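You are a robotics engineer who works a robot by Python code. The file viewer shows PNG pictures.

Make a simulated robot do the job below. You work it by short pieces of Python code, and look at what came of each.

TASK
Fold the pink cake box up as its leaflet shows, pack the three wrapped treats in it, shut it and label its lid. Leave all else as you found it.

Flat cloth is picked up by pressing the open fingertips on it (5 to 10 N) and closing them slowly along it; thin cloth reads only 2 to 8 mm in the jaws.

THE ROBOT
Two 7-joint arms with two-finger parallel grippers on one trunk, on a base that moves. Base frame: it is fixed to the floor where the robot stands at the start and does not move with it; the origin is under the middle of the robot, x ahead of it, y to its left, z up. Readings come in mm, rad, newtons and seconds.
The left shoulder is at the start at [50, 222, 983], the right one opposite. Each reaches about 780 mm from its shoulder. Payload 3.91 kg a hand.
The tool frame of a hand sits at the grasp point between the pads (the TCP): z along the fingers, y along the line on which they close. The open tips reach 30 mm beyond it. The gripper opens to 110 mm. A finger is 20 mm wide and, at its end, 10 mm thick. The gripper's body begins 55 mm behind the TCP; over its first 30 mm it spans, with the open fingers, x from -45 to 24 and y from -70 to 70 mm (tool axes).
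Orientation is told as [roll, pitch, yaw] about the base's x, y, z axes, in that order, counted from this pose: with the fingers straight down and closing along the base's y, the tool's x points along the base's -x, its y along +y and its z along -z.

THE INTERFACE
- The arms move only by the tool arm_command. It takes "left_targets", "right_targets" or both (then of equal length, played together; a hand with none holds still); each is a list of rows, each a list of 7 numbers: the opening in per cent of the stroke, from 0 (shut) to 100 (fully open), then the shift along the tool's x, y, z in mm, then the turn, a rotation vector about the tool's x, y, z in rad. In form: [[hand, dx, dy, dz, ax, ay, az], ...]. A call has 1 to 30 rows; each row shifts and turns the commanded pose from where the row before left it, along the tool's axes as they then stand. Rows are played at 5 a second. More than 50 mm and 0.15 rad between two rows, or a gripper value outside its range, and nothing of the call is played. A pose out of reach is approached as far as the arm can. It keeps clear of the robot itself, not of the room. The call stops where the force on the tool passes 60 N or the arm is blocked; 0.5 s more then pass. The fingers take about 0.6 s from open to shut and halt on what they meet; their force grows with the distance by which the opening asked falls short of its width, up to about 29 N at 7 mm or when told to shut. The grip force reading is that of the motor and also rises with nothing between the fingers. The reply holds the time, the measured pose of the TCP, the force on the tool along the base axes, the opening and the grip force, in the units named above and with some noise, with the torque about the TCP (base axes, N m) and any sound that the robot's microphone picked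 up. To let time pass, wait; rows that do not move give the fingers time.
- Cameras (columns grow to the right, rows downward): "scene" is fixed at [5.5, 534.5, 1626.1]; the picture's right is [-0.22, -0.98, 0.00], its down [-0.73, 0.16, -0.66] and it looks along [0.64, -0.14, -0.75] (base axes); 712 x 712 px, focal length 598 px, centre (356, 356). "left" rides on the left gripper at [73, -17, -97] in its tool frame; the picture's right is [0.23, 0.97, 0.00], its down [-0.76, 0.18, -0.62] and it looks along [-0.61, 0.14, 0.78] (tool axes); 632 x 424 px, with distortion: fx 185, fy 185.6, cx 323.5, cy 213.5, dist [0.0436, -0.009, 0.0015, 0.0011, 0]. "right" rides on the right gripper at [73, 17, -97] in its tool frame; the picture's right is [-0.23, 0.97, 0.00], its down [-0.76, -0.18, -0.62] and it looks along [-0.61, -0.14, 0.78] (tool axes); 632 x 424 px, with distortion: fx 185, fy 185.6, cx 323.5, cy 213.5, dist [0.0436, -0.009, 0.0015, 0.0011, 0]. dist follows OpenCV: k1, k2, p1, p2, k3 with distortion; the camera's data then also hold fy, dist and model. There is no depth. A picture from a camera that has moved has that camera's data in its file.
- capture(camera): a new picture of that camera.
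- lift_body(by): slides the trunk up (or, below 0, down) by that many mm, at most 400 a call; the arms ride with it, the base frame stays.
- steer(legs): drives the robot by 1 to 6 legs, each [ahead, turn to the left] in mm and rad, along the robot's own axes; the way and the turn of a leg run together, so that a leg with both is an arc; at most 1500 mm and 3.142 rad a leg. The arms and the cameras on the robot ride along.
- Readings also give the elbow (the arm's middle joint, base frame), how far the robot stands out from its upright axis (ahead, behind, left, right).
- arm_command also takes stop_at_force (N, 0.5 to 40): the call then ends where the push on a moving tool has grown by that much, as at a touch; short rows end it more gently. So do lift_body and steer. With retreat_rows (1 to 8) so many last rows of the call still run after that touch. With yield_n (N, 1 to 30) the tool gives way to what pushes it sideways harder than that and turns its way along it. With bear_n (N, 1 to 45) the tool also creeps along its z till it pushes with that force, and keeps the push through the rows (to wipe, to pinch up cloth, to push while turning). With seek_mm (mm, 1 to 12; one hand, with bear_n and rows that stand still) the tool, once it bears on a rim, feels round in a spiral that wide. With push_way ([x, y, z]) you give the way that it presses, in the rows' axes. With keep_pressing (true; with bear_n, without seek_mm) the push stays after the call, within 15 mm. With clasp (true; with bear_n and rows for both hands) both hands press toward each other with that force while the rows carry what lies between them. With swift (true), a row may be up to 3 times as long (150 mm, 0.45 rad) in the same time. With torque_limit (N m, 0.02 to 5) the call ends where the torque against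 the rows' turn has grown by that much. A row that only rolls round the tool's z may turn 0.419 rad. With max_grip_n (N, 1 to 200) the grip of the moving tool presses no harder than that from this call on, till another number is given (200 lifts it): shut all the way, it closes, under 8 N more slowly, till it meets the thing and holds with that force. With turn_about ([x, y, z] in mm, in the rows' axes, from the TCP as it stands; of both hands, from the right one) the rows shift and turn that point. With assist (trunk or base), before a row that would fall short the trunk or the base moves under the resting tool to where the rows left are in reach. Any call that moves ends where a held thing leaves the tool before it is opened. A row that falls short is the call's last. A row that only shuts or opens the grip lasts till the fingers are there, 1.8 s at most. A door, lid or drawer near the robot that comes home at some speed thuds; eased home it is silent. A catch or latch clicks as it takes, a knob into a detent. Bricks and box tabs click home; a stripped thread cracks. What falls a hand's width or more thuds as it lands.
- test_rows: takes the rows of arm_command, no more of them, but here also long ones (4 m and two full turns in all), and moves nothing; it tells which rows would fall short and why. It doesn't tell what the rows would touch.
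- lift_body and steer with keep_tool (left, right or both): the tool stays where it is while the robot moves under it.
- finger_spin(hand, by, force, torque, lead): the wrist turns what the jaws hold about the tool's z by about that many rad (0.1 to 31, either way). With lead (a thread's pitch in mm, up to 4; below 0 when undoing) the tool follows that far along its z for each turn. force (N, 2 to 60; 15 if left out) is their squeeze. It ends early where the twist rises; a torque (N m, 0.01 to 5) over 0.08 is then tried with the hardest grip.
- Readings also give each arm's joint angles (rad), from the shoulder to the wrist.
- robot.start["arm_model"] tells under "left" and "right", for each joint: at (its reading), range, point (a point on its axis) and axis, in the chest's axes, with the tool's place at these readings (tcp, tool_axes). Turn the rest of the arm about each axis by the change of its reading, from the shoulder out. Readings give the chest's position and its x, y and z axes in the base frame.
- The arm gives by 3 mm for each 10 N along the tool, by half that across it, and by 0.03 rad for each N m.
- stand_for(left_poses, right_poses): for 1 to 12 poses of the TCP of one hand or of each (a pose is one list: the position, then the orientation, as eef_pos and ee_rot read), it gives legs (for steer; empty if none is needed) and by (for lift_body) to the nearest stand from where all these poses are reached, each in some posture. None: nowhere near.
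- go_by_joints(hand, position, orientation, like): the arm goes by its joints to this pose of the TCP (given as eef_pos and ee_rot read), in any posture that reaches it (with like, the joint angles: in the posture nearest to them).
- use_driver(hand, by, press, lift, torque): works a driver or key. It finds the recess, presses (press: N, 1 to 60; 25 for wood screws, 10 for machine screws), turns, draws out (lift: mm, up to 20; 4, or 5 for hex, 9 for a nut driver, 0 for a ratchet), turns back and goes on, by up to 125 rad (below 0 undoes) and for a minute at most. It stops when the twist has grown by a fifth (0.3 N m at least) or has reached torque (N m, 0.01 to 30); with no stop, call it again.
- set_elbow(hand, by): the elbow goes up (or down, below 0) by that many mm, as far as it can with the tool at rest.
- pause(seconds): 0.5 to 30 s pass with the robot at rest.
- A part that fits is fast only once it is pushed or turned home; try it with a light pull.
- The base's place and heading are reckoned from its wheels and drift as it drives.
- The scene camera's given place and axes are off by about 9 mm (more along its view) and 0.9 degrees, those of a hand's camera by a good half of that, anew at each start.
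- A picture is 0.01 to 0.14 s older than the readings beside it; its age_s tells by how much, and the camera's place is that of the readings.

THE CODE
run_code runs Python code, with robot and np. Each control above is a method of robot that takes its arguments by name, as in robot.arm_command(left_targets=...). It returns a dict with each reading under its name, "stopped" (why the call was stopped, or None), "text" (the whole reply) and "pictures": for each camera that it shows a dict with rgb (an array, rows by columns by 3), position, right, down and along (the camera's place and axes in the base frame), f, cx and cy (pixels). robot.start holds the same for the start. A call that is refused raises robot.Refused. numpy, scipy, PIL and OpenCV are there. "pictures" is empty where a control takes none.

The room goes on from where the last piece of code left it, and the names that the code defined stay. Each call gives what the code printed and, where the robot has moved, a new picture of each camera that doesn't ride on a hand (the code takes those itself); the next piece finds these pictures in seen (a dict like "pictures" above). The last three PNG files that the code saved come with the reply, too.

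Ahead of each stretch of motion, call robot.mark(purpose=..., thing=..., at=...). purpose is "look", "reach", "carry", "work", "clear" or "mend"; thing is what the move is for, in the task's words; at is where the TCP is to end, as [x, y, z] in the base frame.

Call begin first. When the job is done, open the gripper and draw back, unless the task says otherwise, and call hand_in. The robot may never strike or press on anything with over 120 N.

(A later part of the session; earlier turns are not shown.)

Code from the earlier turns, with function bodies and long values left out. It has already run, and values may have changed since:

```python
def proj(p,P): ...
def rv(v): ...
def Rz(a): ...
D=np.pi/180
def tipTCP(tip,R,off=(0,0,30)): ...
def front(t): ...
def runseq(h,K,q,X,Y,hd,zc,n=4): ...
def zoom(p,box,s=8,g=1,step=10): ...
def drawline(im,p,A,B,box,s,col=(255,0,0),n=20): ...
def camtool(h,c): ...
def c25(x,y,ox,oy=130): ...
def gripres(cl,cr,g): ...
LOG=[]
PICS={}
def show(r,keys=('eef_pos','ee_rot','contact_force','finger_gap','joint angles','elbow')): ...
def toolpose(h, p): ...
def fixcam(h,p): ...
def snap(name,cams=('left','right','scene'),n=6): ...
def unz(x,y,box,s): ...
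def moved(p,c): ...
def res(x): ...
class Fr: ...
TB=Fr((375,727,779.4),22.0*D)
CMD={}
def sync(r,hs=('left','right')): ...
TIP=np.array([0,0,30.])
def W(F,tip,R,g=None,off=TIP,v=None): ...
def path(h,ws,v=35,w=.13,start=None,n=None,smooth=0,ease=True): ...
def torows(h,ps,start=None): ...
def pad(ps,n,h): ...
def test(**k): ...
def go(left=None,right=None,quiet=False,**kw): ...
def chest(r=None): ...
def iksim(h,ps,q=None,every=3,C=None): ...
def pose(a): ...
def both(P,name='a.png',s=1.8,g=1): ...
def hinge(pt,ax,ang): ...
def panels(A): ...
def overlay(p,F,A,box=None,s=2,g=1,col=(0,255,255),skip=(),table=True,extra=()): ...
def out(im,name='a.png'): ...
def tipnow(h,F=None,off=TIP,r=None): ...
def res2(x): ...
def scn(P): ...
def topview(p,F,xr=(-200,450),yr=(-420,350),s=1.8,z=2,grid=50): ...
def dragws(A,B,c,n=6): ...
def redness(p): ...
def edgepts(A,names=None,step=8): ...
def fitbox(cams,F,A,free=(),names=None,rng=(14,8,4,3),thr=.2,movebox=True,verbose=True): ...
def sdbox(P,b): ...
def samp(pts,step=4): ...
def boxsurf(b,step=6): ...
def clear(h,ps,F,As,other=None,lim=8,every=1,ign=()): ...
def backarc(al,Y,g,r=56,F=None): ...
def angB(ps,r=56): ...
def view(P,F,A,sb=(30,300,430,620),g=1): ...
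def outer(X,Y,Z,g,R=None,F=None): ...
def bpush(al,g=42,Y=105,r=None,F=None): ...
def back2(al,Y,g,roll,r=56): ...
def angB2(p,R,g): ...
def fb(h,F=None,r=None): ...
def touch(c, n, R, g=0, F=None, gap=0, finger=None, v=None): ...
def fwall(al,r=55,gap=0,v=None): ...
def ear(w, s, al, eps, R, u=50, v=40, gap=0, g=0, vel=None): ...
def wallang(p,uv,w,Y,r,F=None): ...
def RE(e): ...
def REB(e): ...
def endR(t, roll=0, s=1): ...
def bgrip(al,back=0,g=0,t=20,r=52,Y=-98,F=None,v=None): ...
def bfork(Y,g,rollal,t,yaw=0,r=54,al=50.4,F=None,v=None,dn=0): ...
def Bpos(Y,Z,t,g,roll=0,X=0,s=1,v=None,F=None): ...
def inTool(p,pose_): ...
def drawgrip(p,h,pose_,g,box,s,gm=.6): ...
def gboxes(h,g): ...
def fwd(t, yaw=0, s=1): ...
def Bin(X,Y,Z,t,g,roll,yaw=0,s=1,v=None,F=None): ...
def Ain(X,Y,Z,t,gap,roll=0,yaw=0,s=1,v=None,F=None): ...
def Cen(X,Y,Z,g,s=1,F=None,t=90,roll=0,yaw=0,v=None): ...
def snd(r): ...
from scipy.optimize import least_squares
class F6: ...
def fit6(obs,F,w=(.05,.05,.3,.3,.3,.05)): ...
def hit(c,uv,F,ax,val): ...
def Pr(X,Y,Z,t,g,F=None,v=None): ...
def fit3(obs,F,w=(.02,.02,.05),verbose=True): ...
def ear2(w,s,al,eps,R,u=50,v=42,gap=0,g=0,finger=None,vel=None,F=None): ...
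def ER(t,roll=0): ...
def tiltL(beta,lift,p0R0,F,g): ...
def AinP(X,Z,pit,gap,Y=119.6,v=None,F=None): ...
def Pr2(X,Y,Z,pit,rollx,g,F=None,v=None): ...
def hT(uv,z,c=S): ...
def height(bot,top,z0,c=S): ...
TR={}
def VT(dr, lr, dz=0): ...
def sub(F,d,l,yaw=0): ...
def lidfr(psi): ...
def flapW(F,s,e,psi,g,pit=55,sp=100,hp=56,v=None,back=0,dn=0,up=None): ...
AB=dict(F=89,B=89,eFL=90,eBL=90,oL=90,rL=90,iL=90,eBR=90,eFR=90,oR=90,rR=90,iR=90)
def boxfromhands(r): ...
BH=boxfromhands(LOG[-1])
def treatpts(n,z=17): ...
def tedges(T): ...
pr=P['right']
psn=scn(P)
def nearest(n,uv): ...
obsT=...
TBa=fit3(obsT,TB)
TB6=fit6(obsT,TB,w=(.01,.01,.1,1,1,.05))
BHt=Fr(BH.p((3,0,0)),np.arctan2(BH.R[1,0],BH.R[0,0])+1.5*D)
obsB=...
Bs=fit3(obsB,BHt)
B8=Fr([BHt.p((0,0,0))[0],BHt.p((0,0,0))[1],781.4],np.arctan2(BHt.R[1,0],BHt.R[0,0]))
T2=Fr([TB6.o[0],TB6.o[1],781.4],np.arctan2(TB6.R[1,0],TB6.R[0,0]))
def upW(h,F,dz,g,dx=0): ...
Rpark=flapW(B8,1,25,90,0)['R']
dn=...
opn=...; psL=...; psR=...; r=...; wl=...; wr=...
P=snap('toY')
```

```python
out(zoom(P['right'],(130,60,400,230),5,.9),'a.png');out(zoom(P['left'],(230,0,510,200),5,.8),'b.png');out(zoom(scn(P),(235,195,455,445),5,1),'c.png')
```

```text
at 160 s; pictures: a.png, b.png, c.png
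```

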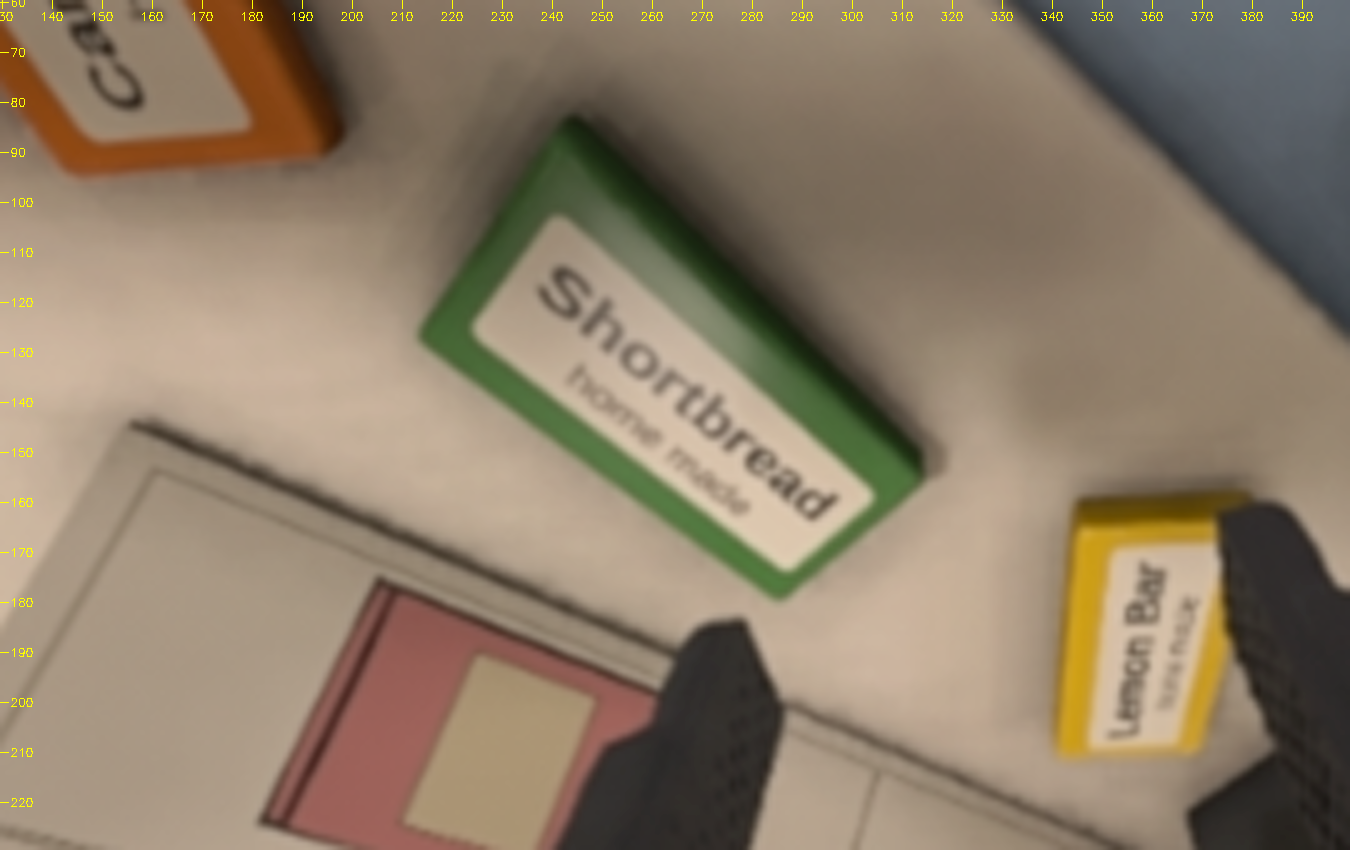

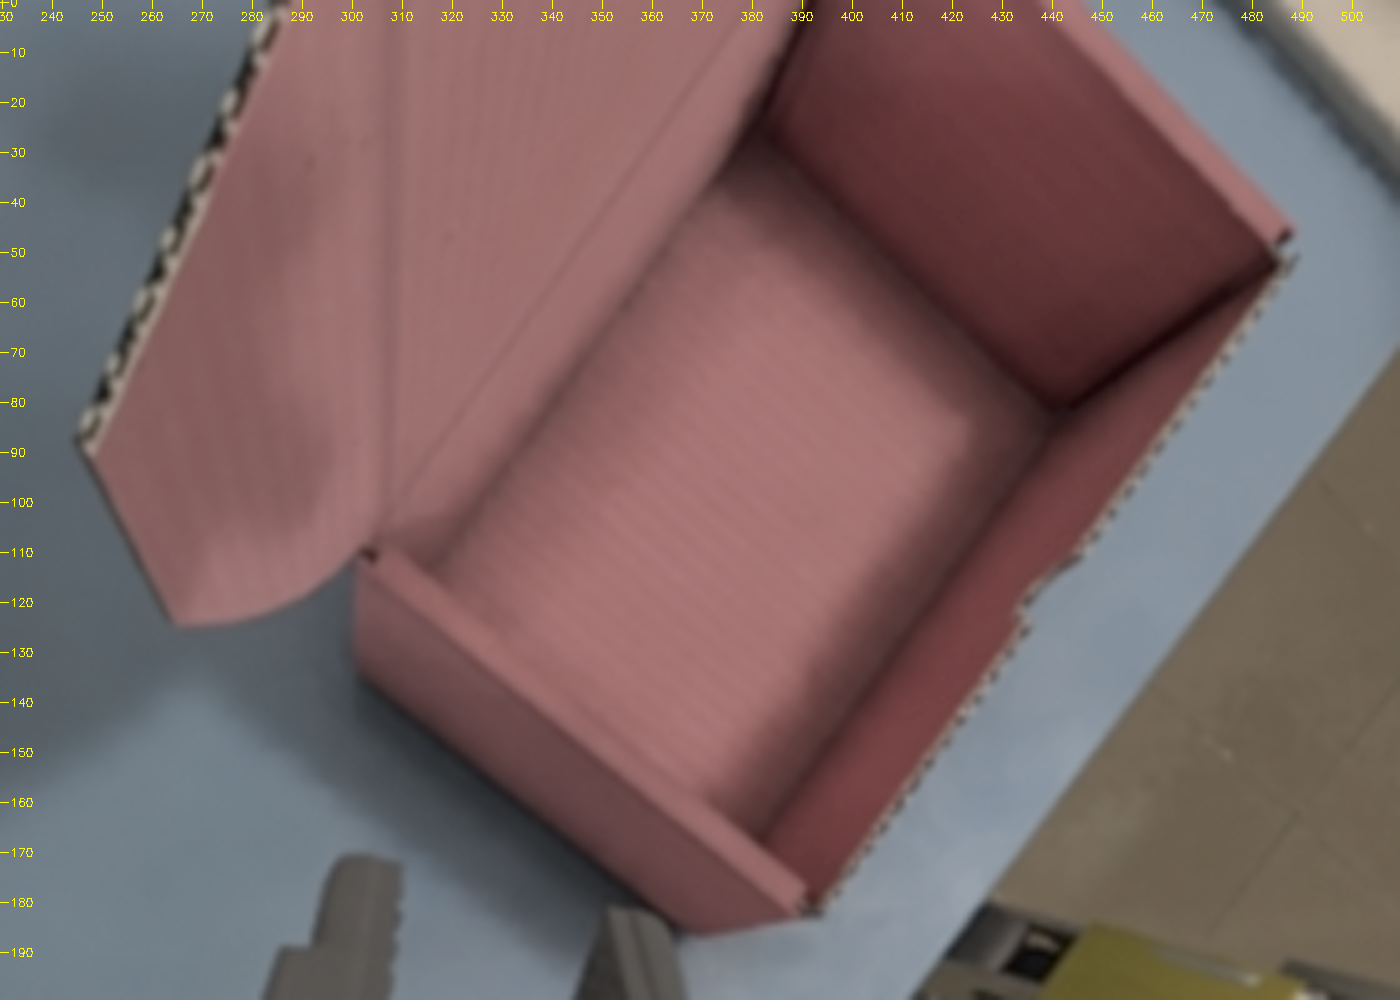

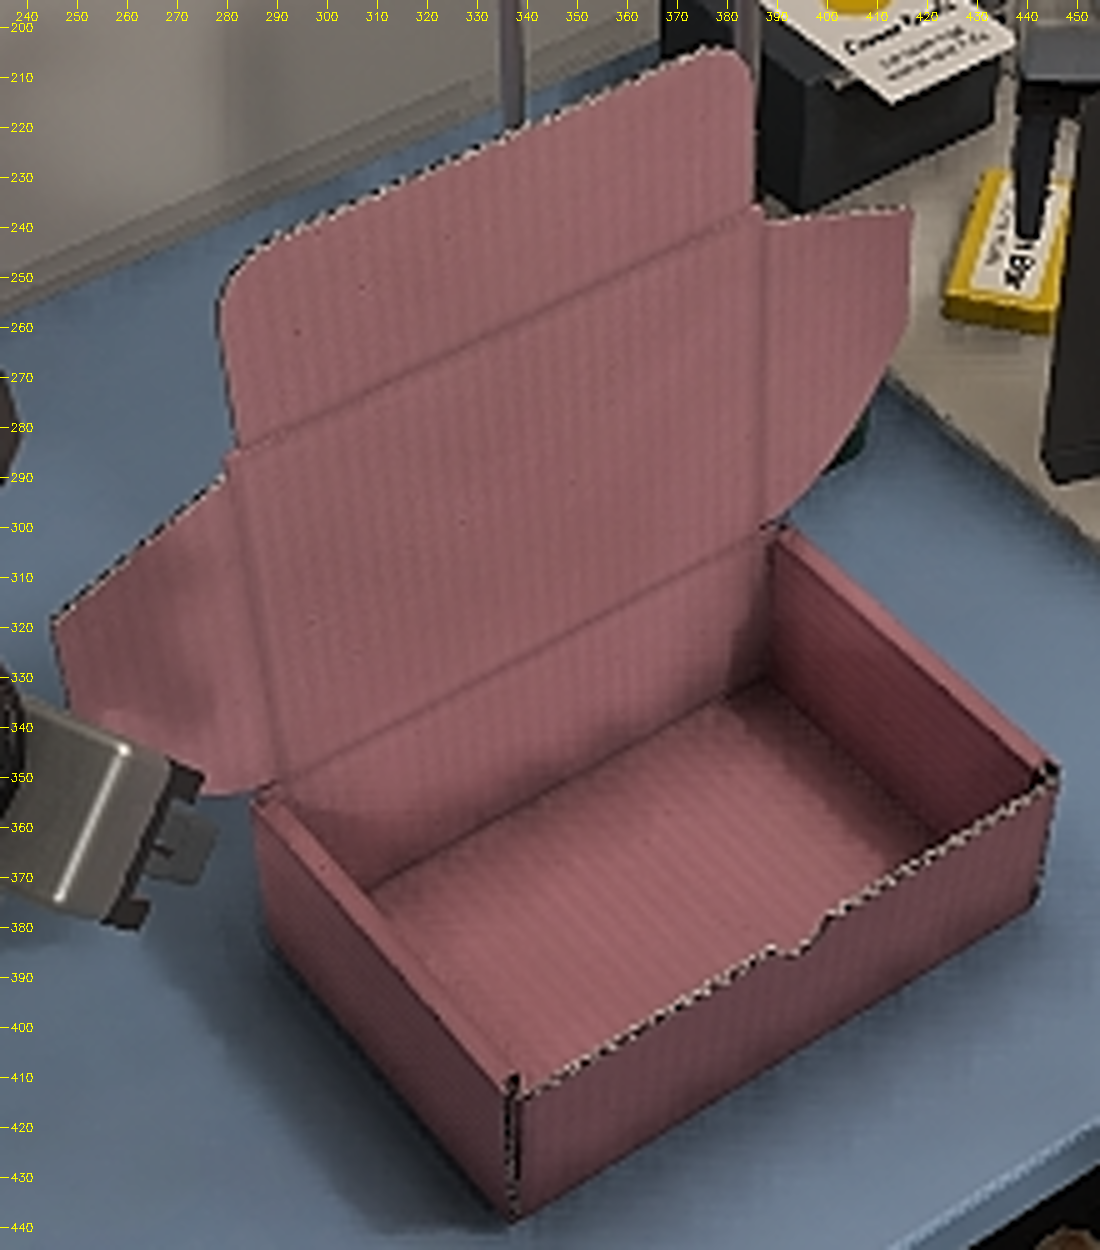

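```python
r1=PICS['stand2']['right'];r2=P['right'];l2=P['left'];s2=scn(P)
def movecam(c,x,ctr=np.array([650,300,800.])):
    Q=rv(np.array(x[3:6])*D);d=dict(c);d['position']=ctr+Q@(np.array(c['position'])-ctr)+np.array(x[:3])
    for k in('right','down','along'): d[k]=Q@np.array(c[k])
    return d
# treat corner keys: (far=+1/near=-1, left=+1/right=-1, top=1/bottom=0)
TO={'green':[(r2,(-1,-1,1),(213.3,126.7)),(r2,(1,1,1),(314.5,155.5)),(r2,(1,-1,1),(285.5,179.7)),(r2,(-1,1,0),(245,82.5)),(r1,(-1,-1,1),(69.5,206)),(r1,(1,1,1),(191.5,228.5)),(r1,(1,-1,1),(153,234)),(r1,(-1,1,1),(128,201)),(r1,(-1,1,0),(131,189.3)),(r1,(1,1,0),(193,220.3)),
   ('s',(1,1,1),(462.5,265.5)),('s',(1,-1,1),(485,258.3)),('s',(-1,-1,1),(510.3,285.5)),('s',(-1,1,1),(487,292.5)),('s',(-1,1,0),(487,297.5))],
 'yellow':[(r2,(-1,-1,1),(344.3,164.3)),(r2,(1,-1,1),(340.7,211.3)),(r2,(1,1,1),(369.3,211)),(r2,(-1,-1,0),(345,159.3)),(r2,(-1,1,0),(380,158)),(r1,(-1,-1,1),(219.5,235.5)),(r1,(1,-1,1),(207,248)),(r1,(-1,1,1),(247,236.5)),(r1,(-1,-1,0),(220,227.5)),
   ('s',(1,1,1),(431.5,228.5)),('s',(1,-1,1),(453,231.5)),('s',(-1,-1,1),(446,257)),('s',(-1,1,1),(423.5,254.5)),('s',(-1,-1,0),(445,261.5))],
 'orange':[(r2,(1,1,1),(195.5,91)),(r2,(1,-1,1),(144,95.5)),(r2,(1,1,0),(198.7,86)),(r1,(1,1,1),(57,188.5)),(r1,(1,1,0),(61.5,178)),
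   ('s',(1,1,1),(508.7,297.5)),('s',(1,-1,1),(533.5,300.5)),('s',(-1,-1,1),(532.5,329)),('s',(-1,1,1),(506.3,326)),('s',(-1,-1,0),(531,333))]}
BO=[(l2,(77,119,0),(301,134)),(l2,(-77,119,0),(367.5,187)),(l2,(77,119,80),(301.5,109.5)),(l2,(-77,119,80),(390.5,183)),(l2,(-77,-119,80),(488.5,47)),(l2,(-75,-109.5,2.3),(441.5,83)),(l2,(75,-109.5,2.3),(382.5,25.5)),
    ('s',(-77,119,0),(336.7,439.5)),('s',(77,119,0),(287.3,384)),('s',(-77,-119,0),(442.3,375.5)),('s',(-77,-119,80),(446.5,348.5)),('s',(77,119,80),(285,354.5)),('s',(77,-119,80),(392.5,299)),('s',(-77,119,80),(336,412)),('s',(75,-109.5,2.3),(388.5,331))]
LO=[(l2,(270.7,175.3),(246.5,88)),(l2,(218.4,175.3),(264.5,124.5)),('s',(270.7,175.3),(244.8,319)),('s',(270.7,-175.3),(417.3,236.5)),('s',(301,107.5),(279.5,285.5)),('s',(301,-107.5),(386.3,235.7))]
names=list(TO);thT=np.arctan2(T2.R[1,0],T2.R[0,0])
def unpack(x):
    cam=movecam(s2,x[:6]);B=Fr(B8.p((x[6],x[7],0)),np.arctan2(B8.R[1,0],B8.R[0,0])+x[8]*D);return cam,B,x[9],x[10],x[11],{n:x[12+5*i:17+5*i] for i,n in enumerate(names)}
def corner(t,k,z0,z1):
    u=np.array([np.cos(t[2]*D),np.sin(t[2]*D),0]);v=np.array([-u[1],u[0],0]);return T2.p(np.array([t[0],t[1],z1 if k[2] else z0])+u*k[0]*(t[3]/2-.7)+v*k[1]*(t[4]/2-.7))
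def resJ(x):
    cam,B,al,z0,z1,T=unpack(x);e=[]
    C_=lambda c:(cam,1.6) if isinstance(c,str) else (c,1.)
    for n in names:
        for c,k,uv in TO[n]: c,w=C_(c);e+=list(w*(proj(c,np.array([corner(T[n],k,z0,z1)]))[0]-uv))
    for c,X,uv in BO: c,w=C_(c);e+=list(w*(proj(c,B.p(np.array([X])))[0]-uv))
    for c,(xf,y),uv in LO: c,w=C_(c);rr=xf-76;e+=list(w*(proj(c,B.p(np.array([[76+rr*np.cos(al*D),y,1+rr*np.sin(al*D)]])))[0]-uv))
    return np.r_[e,x[:3]*.03,x[3:5]*.5,x[5]*.2,x[6:8]*.3,x[8]*.5]
x0=np.r_[np.zeros(9),89,5,20,np.concatenate([[TR[n][0][0],TR[n][0][1],TR[n][1],TR[n][2],TR[n][3]] for n in names])]
sol=least_squares(resJ,x0,loss='soft_l1');camS,B9,alB,zb,zt,TT=unpack(sol.x)
print(np.round(sol.x[:12],2),{n:np.round(v,1) for n,v in TT.items()},np.sqrt(np.mean(sol.fun**2)));print(np.round(sol.fun,1))
```

```text
[ 4.46  8.36  4.34  0.1  -0.58  0.87 -0.47  1.66 -0.29 87.63 12.7  24.56] {'green': array([ 227.4, -825. ,  -11.8,   98.3,   56.8]), 'yellow': array([ 370.3, -818.7,  -51.9,   97.4,   49.7]), 'orange': array([ 106.5, -800.5,  -48.5,   86.5,   49.4])} 0.9351021937642924
[ 1.2  0.5  0.3  0.1  0.3 -0.3  0.4 -0.  -0.6 -0.7 -0.   0.  -0.5 -1.2 -0.2 -1.4  0.1  0.3 -0.3  0.9  0.2 -0.2 -0.5  0.2 -0.2  0.   0.7  1.1 -0.7 -0.1  1.3  0.7  0.8
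  0.7  0.2 -0.3 -0.5  0.4  0.1 -0.  -0.9 -1.5 -0.4 -0.6  0.6 -0.2 -0.7 -0.1  0.6 -0.1 -0.3  0.4 -0.8  1.2  0.2 -0.7 -0.1  0.8 -0.1 -0.7 -0.5 -0.7  1.5 -0.1 -0.6  1.7
  0.4  0.7  0.6 -1.9 -0.5 -1.5 -0.2  0.2  1.3 -0.8  0.1  0.6  0.  -0.7  1.8  0.3  0.3  1.4  0.3  0.4  3.6 -3.1  1.7  0.8 -1.6 -2.9  0.1  1.   2.9 -1.  -0.   1.4  0.5
 -2.  -0.2 -0.2 -0.1 -0.1 -1.4  0.3 -1.1 -1.2 -0.4  0.7 -0.7 -0.9 -0.2 -1.  -0.3  0.1 -0.1  1.1  1.7  0.9  0.1  0.3  0.1  0.1 -0.3  0.2 -0.1  0.5 -0.1]
at 160 s; pictures: none, as the robot has not moved
```

```python
def scn(P):
    d=dict(camS);d['rgb']=P['scene']['rgb'];return d
def gW(n,z,pit,g,off=0,v=None):
    t=TT[n];u=np.array([np.cos(t[2]*D),np.sin(t[2]*D),0]);return W(T2,np.array([t[0],t[1],z])-u*off,Rz(t[2]*D)@front(pit),g,v=v)
for pit in(0,4,8):
    print(pit,end=' ');test(right=[pose(gW('yellow',60,pit,62,15)),pose(gW('yellow',13,pit,62,15)),pose(gW('yellow',110,pit,62,15))])
iksim('right',[pose(gW('yellow',60,6,62,15)),pose(gW('yellow',13,6,62,15))],every=1)
print(T2.inv(LOG[-1]['right_elbow']))
```

```text
0 test: right hand would fall short: row 1, 2, 3 (row 1: the arm is stretched; short by 19.0 mm and 0.052 rad; no clear posture reaches the last pose from here; it does with the base 100.0 mm ahead and 0.0 to the left; it does with the tool turned by [0.157, -0.506, 0.0] rad about the base axes; with assist the robot looks for a place from which the rows are in reach)
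4 test: right hand would fall short: row 1, 2, 3 (row 1: joint 4 at its end (1 is at the shoulder); short by 8.0 mm and 0.017 rad; no clear posture reaches the last pose from here; it does with the base 100.0 mm ahead and 0.0 to the left; it does with the tool turned by [0.157, -0.506, 0.017] rad about the base axes; with assist the robot looks for a place from which the rows are in reach)
8 test: right hand would fall short: row 3 (row 3: the arm is stretched; short by 12.0 mm and 0.0 rad; the last pose is in reach with the trunk moved by 50.0 mm; with assist the robot looks for a place from which the rows are in reach)
0 [ 1.59  0.32 -1.3   0.19  1.23 -1.56  0.76] 4.0 0.15 elbow [  13. -625.  264.]
1 [ 1.52  0.27 -1.29  0.09  1.23 -1.46  0.72] 3.7 0.06 elbow [  16. -612.  244.]
[ -21.36212325 -866.45431184  251.4       ]
at 160 s; pictures: scene
```

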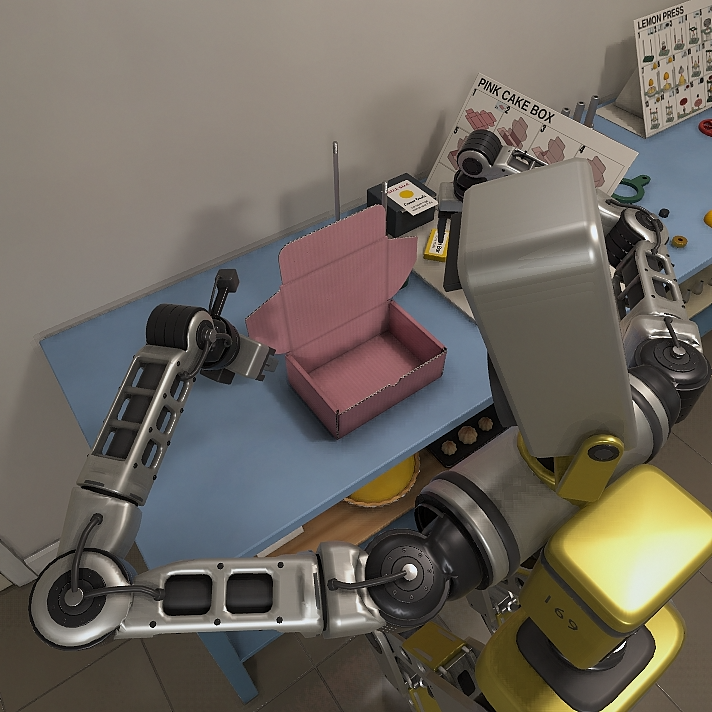

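```python
ps=path('right',[gW('yellow',75,12,62,22),gW('yellow',48,12,62,17,v=18)],v=32,smooth=.6)
test(right=ps+[pose(gW('yellow',13,12,62,17))])
robot.mark(purpose='reach',thing='yellow wrapped treat (Lemon Bar)',at=list(map(float,pose(gW('yellow',14,12,62,17))[0])))
r=go(right=ps)
P=snap('preY',cams=('right','scene'));r3=P['right']
def tedges2(names_=None):
    e=[]
    for n in names_ or TT:
        q=[corner(TT[n],k+(1,),zb,zt) for k in((1,1),(1,-1),(-1,-1),(-1,1))];e+=[(q[i],q[(i+1)%4]) for i in range(4)]
        e+=[(corner(TT[n],k+(1,),zb,zt),corner(TT[n],k+(0,),zb,zt)) for k in((1,1),(1,-1),(-1,-1),(-1,1))]
    return e
out(overlay(r3,B9,None,(130,20,480,270),4,table=False,extra=tedges2()),'a.png')
```

```text
test: every row is in reach
t 162.0 stopped: None
  left eef_pos=[614.4, 552.7, 994.5] ee_rot=[0.0, 0.613, 2.422] contact_force=[0.2, 0.0, -0.2] finger_gap=30.2 joint angles=[1.827, 1.096, -1.482, 1.943, -1.189, 1.225, -0.258] elbow=[275.7, 731.5, 1074.0]
  right eef_pos=[1012.7, 134.1, 859.8] ee_rot=[0.001, -0.209, -0.484] contact_force=[0.2, 0.4, 0.4] finger_gap=68.6 joint angles=[1.503, 0.494, -1.278, 0.614, 1.147, -1.555, 0.988] elbow=[714.9, 27.6, 1018.6]
   right joints allow a turn about the tool's z of [1.92, -4.014]
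   robot x, y, heading [284.0, 216.6, 0.412]
   stands out [685.0, 293.0, 542.0, 412.0]
   chest position [284.3, 216.4, 1034.3]
   stops so far 1, the hardest at 62 N
   right measured-commanded [0.3 1.2 1.1] 0.006
at 162 s; pictures: scene, a.png
```

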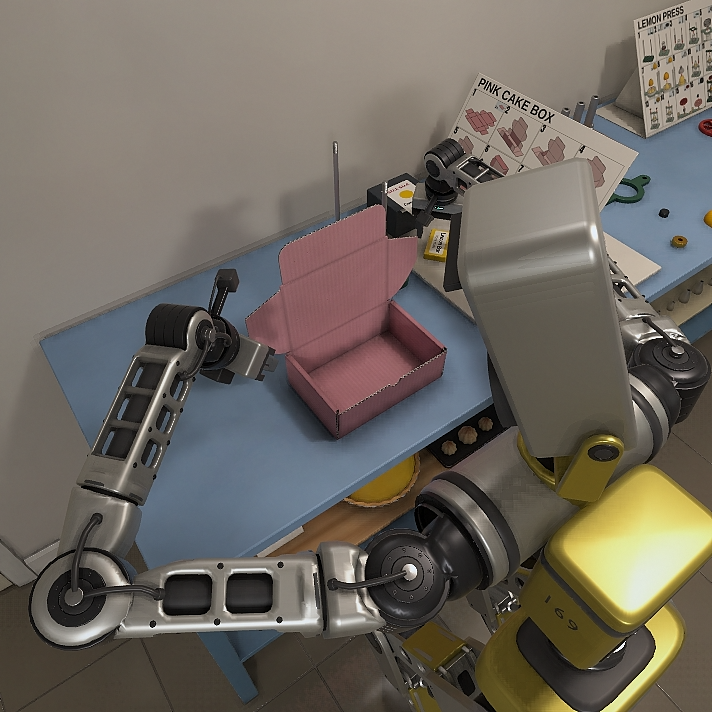

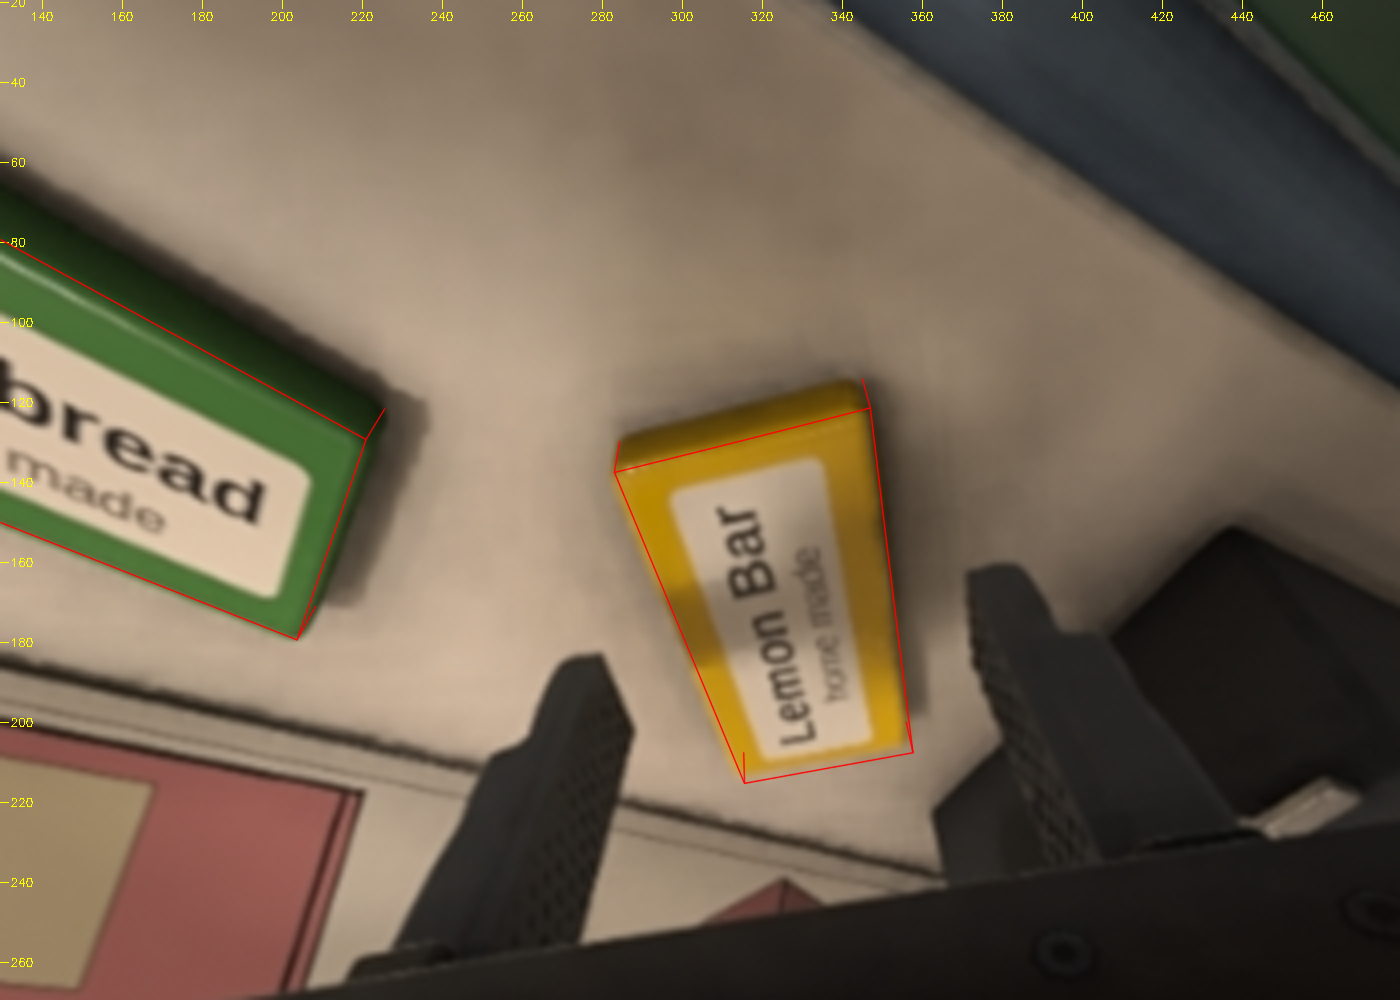

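```python
ps=path('right',[gW('yellow',14.5,12,62,17)],v=5,ease=False)
r=go(right=ps,stop_at_force=5,quiet=True);print(r['stopped'],fb('right'),tipnow('right',T2))
if r['stopped']: sync(r)
p0,R0,_=CMD['right']
r=go(right=[(p0,R0,0.)],max_grip_n=15,quiet=True);print(r['stopped'],r['right_finger_gap'],r['right_grasp_force'],fb('right'))
ws=[gW('yellow',45,12,0,28,v=18),W(T2,(270,-760,105),Rz(-38*D)@front(12),0),W(B9,(-15,-200,118),Rz(-15*D)@front(12),0),W(B9,(-10,-40,112),front(12),0),W(B9,(0,0,92),front(12),0),W(B9,(2,0,50),front(12),0,v=22)]
psC=path('right',ws,v=38,smooth=.7);print(len(psC));test(right=psC+[pose(W(B9,(2,0,5),front(12),0))])
AB['B']=87.6
clear('right',[(p,R,45) for p,R,g in psC+[pose(W(B9,(2,0,5),front(12),0))]],B9,AB,other=[CMD['left']],lim=14)
if 44<r['right_finger_gap']<54:
    robot.mark(purpose='carry',thing='yellow wrapped treat (Lemon Bar)',at=list(map(float,pose(W(B9,(2,0,6),front(12),0))[0])))
    r=go(right=psC);print(snd(r))
P=snap('inY');both(P,'a.png',2)
```

```text
right measured-commanded [-0.3 -1.5  2.3] 0.004
None (array([-1. ,  0.8, -0.6]), array([ 0.02,  0.01, -0.01])) [ 359.00018573 -806.47176542   16.75284811]
   right measured-commanded [-0.9 -2.5  1.6] 0.006
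None 49.6 13.5 (array([-0.3, -0.2,  0.4]), array([-0.01, -0.03,  0.  ]))
18
test: every row is in reach
18 [2. 0. 5.] {'f+:base': 0.9, 'f+:table': 2.9, 'f-:base': 0.9, 'f-:table': 2.9}
t 170.0 stopped: None
  left eef_pos=[614.5, 552.7, 994.5] ee_rot=[0.0, 0.613, 2.422] contact_force=[0.0, 0.6, 0.2] finger_gap=30.2 joint angles=[1.834, 1.093, -1.477, 1.937, -1.182, 1.236, -0.257] elbow=[274.8, 734.4, 1071.7]
  right eef_pos=[700.9, 361.4, 863.8] ee_rot=[-0.001, -0.208, 0.409] contact_force=[-0.7, 0.7, -0.6] finger_gap=49.6 joint angles=[1.499, 0.372, -1.426, 1.787, 1.325, -1.665, 1.386] elbow=[716.1, 64.6, 1012.7]
   right joints allow a turn about the tool's z of [1.745, -4.363]
   robot x, y, heading [284.0, 216.6, 0.412]
   stands out [482.0, 293.0, 541.0, 368.0]
   chest position [285.0, 216.9, 1028.7]
   stops so far 1, the hardest at 62 N
   right measured-commanded [ 1.4 -1.9  3.1] 0.002
[]
at 170 s; pictures: scene, a.png
```

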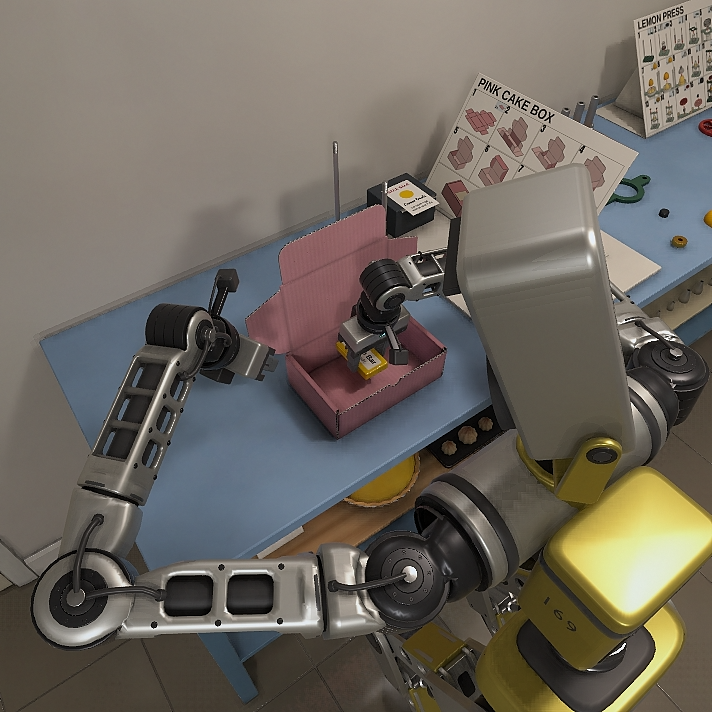

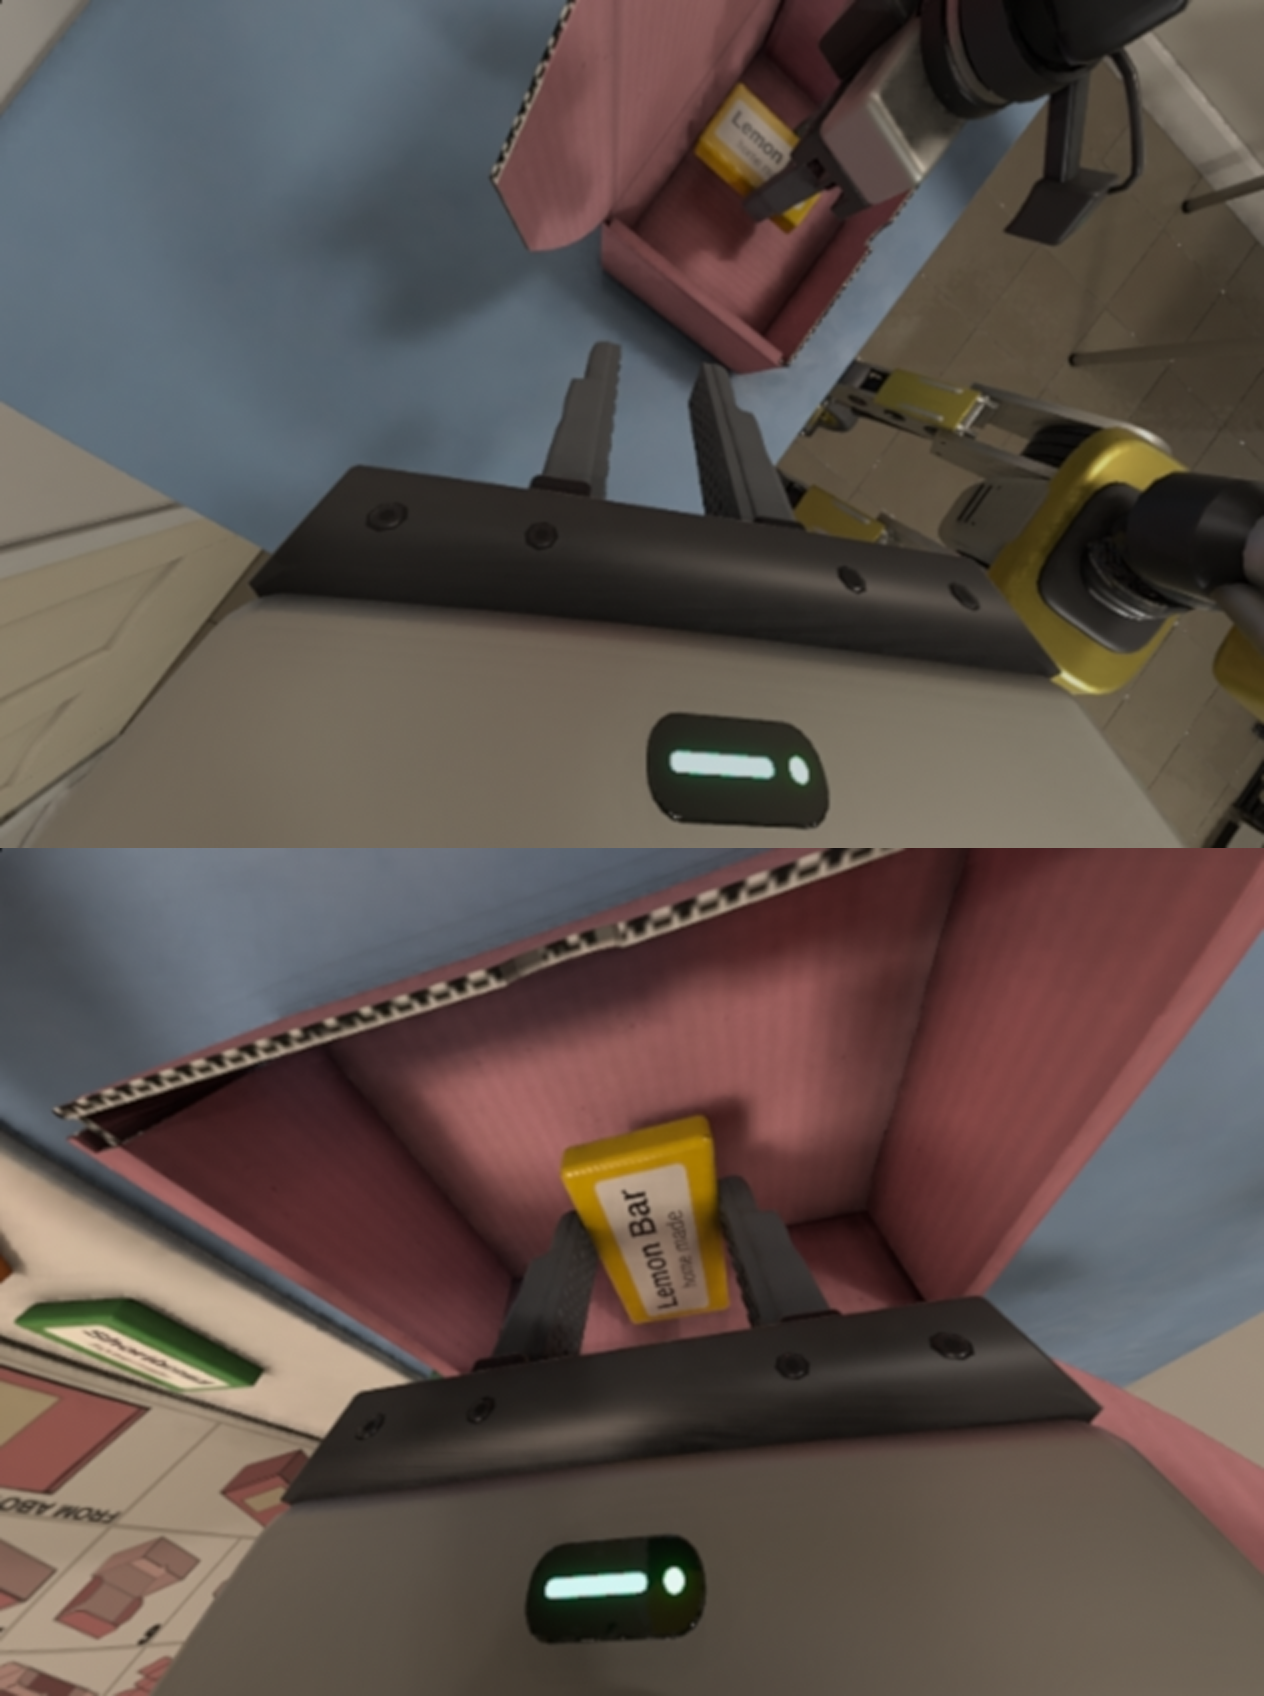

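```python
def place(tipXY,pit,gopen):
    X,Y=tipXY
    ps=path('right',[W(B9,(X,Y,16),front(pit),0)],v=18,ease=False)
    r=go(right=ps,quiet=True)
    ps=path('right',[W(B9,(X,Y,0),front(pit),0)],v=3,ease=False)
    r=go(right=ps,stop_at_force=3,quiet=True);print(r['stopped'],fb('right'),tipnow('right',B9),snd(r))
    if r['stopped']: sync(r)
    return r
r=place((1,1),12,0)
p0,R0,_=CMD['right'];o=[(p0,R0,54.)]
ws=[W(B9,(0,0,100),front(8),58,v=32),W(B9,(-5,-170,118),Rz(-5*D)@front(3),62),gW('green',95,0,68,30),gW('green',45,0,68,27,v=25)]
psG=path('right',ws,v=40,smooth=.7,start=o[0]);test(right=o+psG)
clear('right',psG,B9,AB,lim=10)
if r['stopped'] and tipnow('right',B9)[2]<12:
    robot.mark(purpose='clear',thing='yellow wrapped treat (Lemon Bar)',at=list(map(float,psG[3][0])))
    r=go(right=o,quiet=True)
    robot.mark(purpose='reach',thing='green wrapped treat (Shortbread)',at=list(map(float,pose(gW('green',14,0,68,27))[0])))
    r=go(right=psG);print(snd(r))
P=snap('preG');out(overlay(P['right'],B9,None,(130,20,480,270),4,table=False,extra=tedges2(['green','orange'])),'a.png');out(overlay(P['left'],B9,AB,(230,0,510,200),4.5,table=False),'b.png')
```

```text
right measured-commanded [-1.1 -1.   1.4] 0.005
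   right measured-commanded [0. 0. 0.] 0.0
stopped in row 6 (right hand): the force on the tool changed by as much as was asked; the commanded pose now lies on the row's line, as far along as the tool got (array([-1.3, -0.3,  0.1]), array([-0.01, -0.04, -0.03])) [ 0.29381128 -1.08440805  7.26534102] []
test: every row is in reach
   right measured-commanded [-0.1  0.  -0.1] 0.0
t 176.7 stopped: None
  left eef_pos=[614.4, 552.8, 994.4] ee_rot=[0.001, 0.613, 2.42] contact_force=[0.0, 0.5, 0.3] finger_gap=30.2 joint angles=[1.824, 1.098, -1.484, 1.946, -1.19, 1.222, -0.258] elbow=[272.7, 736.1, 1075.5]
  right eef_pos=[876.5, 53.1, 855.8] ee_rot=[-0.001, -0.003, 0.206] contact_force=[0.9, 0.3, 0.0] finger_gap=74.7 joint angles=[1.457, 1.093, -1.379, 1.491, 1.51, -1.656, 0.593] elbow=[660.1, -139.3, 1022.6]
   right joints allow a turn about the tool's z of [2.269, -3.491]
   robot x, y, heading [284.0, 216.6, 0.412]
   stands out [525.0, 293.0, 542.0, 538.0]
   chest position [284.8, 216.0, 1035.4]
   stops so far 1, the hardest at 62 N
   right measured-commanded [-1.8  0.3 -0.6] 0.005
[]
at 177 s; pictures: scene, a.png, b.png
```

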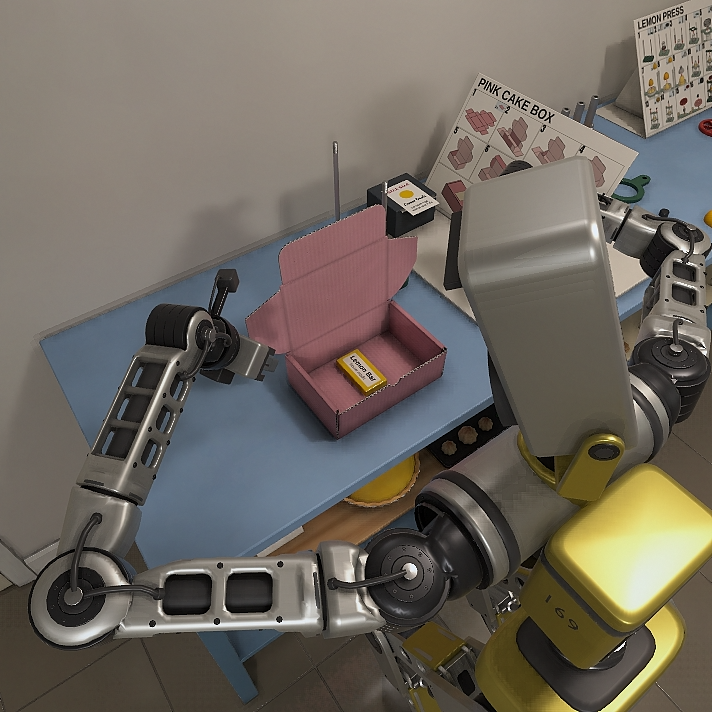

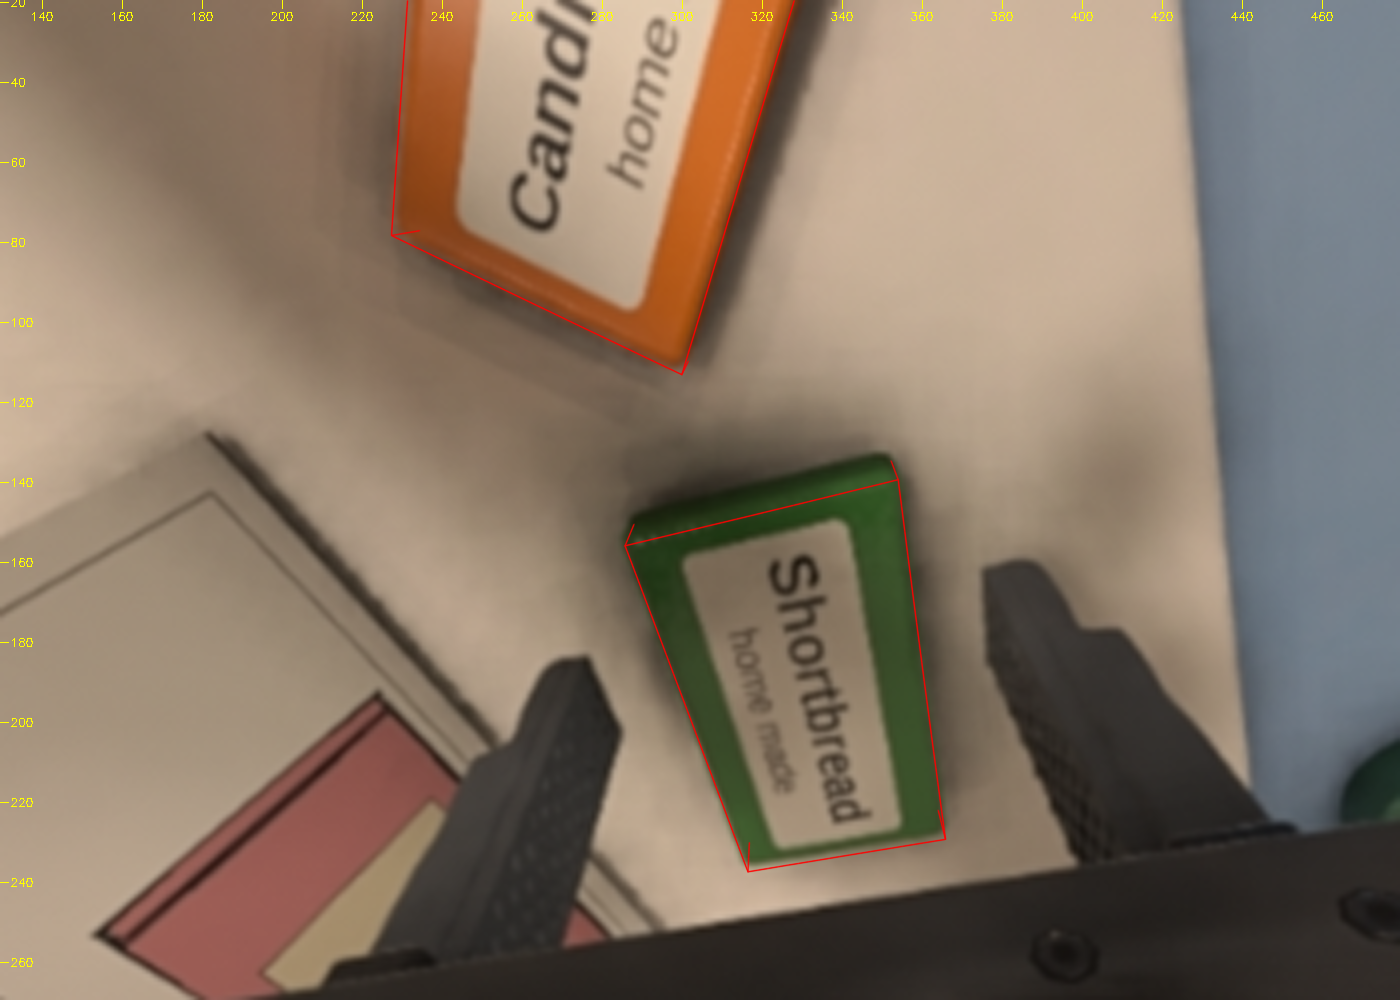

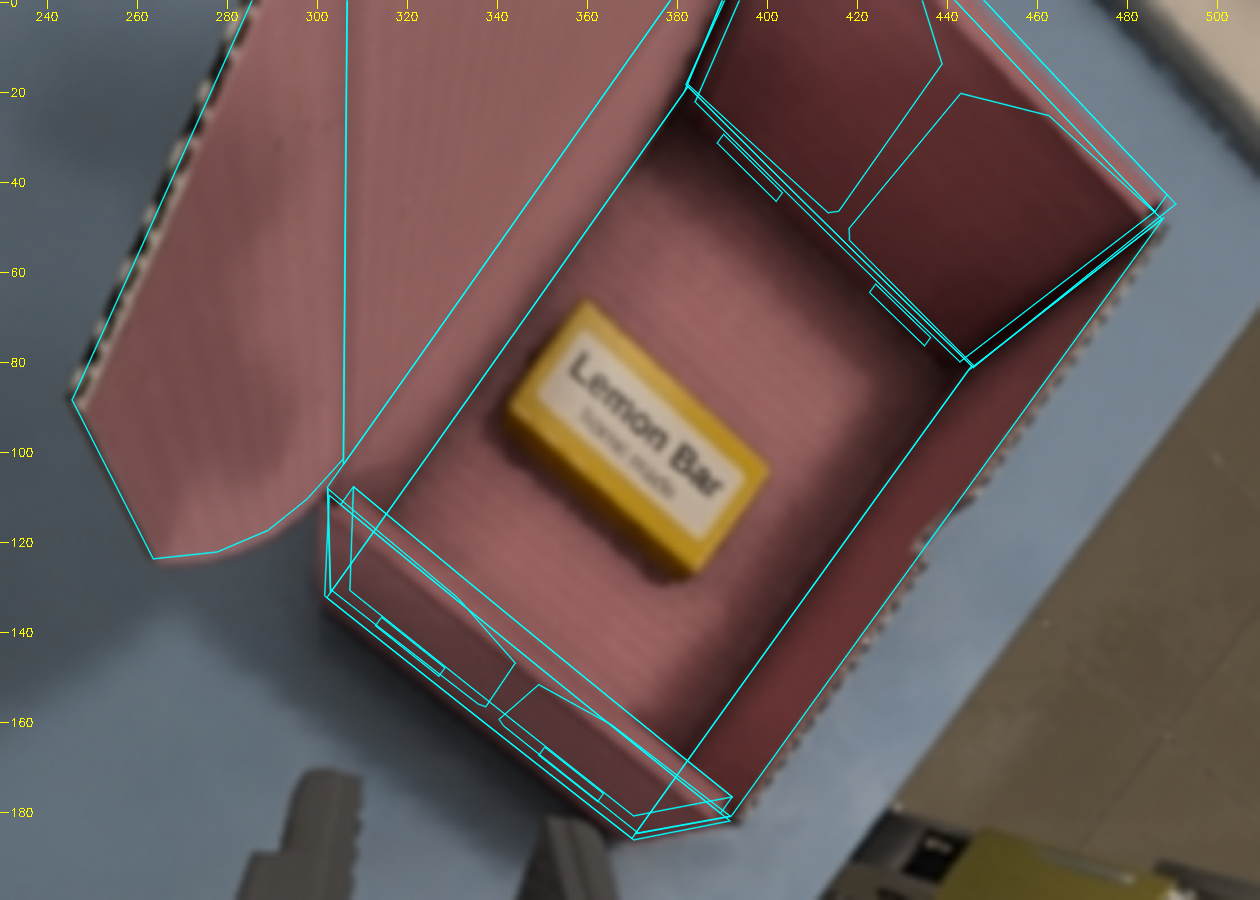

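```python
print('yellow corners',[np.round(hit(P['left'],uv,B9,2,16.5),1) for uv in((400.7,103.7),(385,125),(342.5,89),(359.5,66))])
def pick(n,off,g):
    ps=path('right',[gW(n,24,0,g,off,v=12),gW(n,15,0,g,off,v=5)],ease=False)
    r=go(right=ps,quiet=True);print(r['stopped'],fb('right'),tipnow('right',T2))
    p0,R0,_=CMD['right']
    r=go(right=[(p0,R0,0.)],max_grip_n=17,quiet=True);print(r['stopped'],r['right_finger_gap'],r['right_grasp_force'],fb('right'))
    t=TT[n];e=tipnow('right',T2)[:2]-t[:2];print('grip along',e@[np.cos(t[2]*D),np.sin(t[2]*D)])
    return r
r=pick('green',30,68)
ws=[gW('green',50,0,0,33,v=20),W(B9,(-10,-270,108),Rz(-8*D)@front(0),0),W(B9,(-35,-130,116),front(0),0),W(B9,(-44,45,108),front(0),0),W(B9,(-45,59,85),front(0),0),W(B9,(-45,59.5,45),front(0),0,v=22)]
psC=path('right',ws,v=40,smooth=.7);end=pose(W(B9,(-45,59.5,6),front(0),0));test(right=psC+[end])
clear('right',[(p,R,52) for p,R,g in psC+[end]],B9,AB,other=[CMD['left']],lim=10)
if 52<r['right_finger_gap']<61:
    robot.mark(purpose='carry',thing='green wrapped treat (Shortbread)',at=list(map(float,end[0])))
    r=go(right=psC);print(snd(r))
P=snap('inG');both(P,'a.png',2);print(tipnow('right',B9))
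```

```text
yellow corners [array([-31.6, -21.1,  16.5]), array([-30.9,  23.6,  16.5]), array([60.8, 25. , 16.5]), array([ 59.8, -21.1,  16.5])]
   right measured-commanded [-3.6 -0.  -0.6] 0.004
None (array([ 0.1, -0.5,  0.3]), array([ 0.05, -0.03,  0.02])) [ 194.83218634 -817.42538607   14.400075  ]
   right measured-commanded [-3.6 -0.1 -0.5] 0.005
None 57.6 16.8 (array([-0.1, -0.6,  0.2]), array([-0.04,  0.01, -0.01]))
grip along -33.42908389781266
test: every row is in reach
14 [-45.  59.  56.] {'f+:rL': 8.1, 'f+:iL': 8.1}
15 [-45.  60.  45.] {'f+:rL': 6.8, 'f+:iL': 6.8}
16 [-45.  60.   6.] {'f+:base': 4.0, 'f+:table': 6.0, 'f+:rL': 5.3, 'f+:iL': 5.3, 'f-:base': 4.0, 'f-:table': 6.0}
t 182.5 stopped: None
  left eef_pos=[614.4, 552.7, 994.6] ee_rot=[0.0, 0.613, 2.42] contact_force=[0.8, -0.3, 0.5] finger_gap=30.2 joint angles=[1.827, 1.096, -1.482, 1.943, -1.189, 1.227, -0.258] elbow=[272.2, 734.3, 1074.5]
  right eef_pos=[638.1, 404.6, 855.7] ee_rot=[0.001, 0.001, 0.405] contact_force=[0.1, -0.4, -0.6] finger_gap=57.4 joint angles=[1.527, 0.168, -1.485, 1.628, 1.532, -1.651, 1.464] elbow=[701.5, 125.9, 1022.0]
   right joints allow a turn about the tool's z of [1.571, -4.363]
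   robot x, y, heading [284.0, 216.6, 0.412]
   stands out [482.0, 293.0, 542.0, 304.0]
   chest position [285.4, 216.6, 1032.3]
   stops so far 1, the hardest at 62 N
   right measured-commanded [-0.3  2.9 -0.7] 0.004
[]
[-44.18120729  62.31408507  44.30003   ]
at 182 s; pictures: scene, a.png
```

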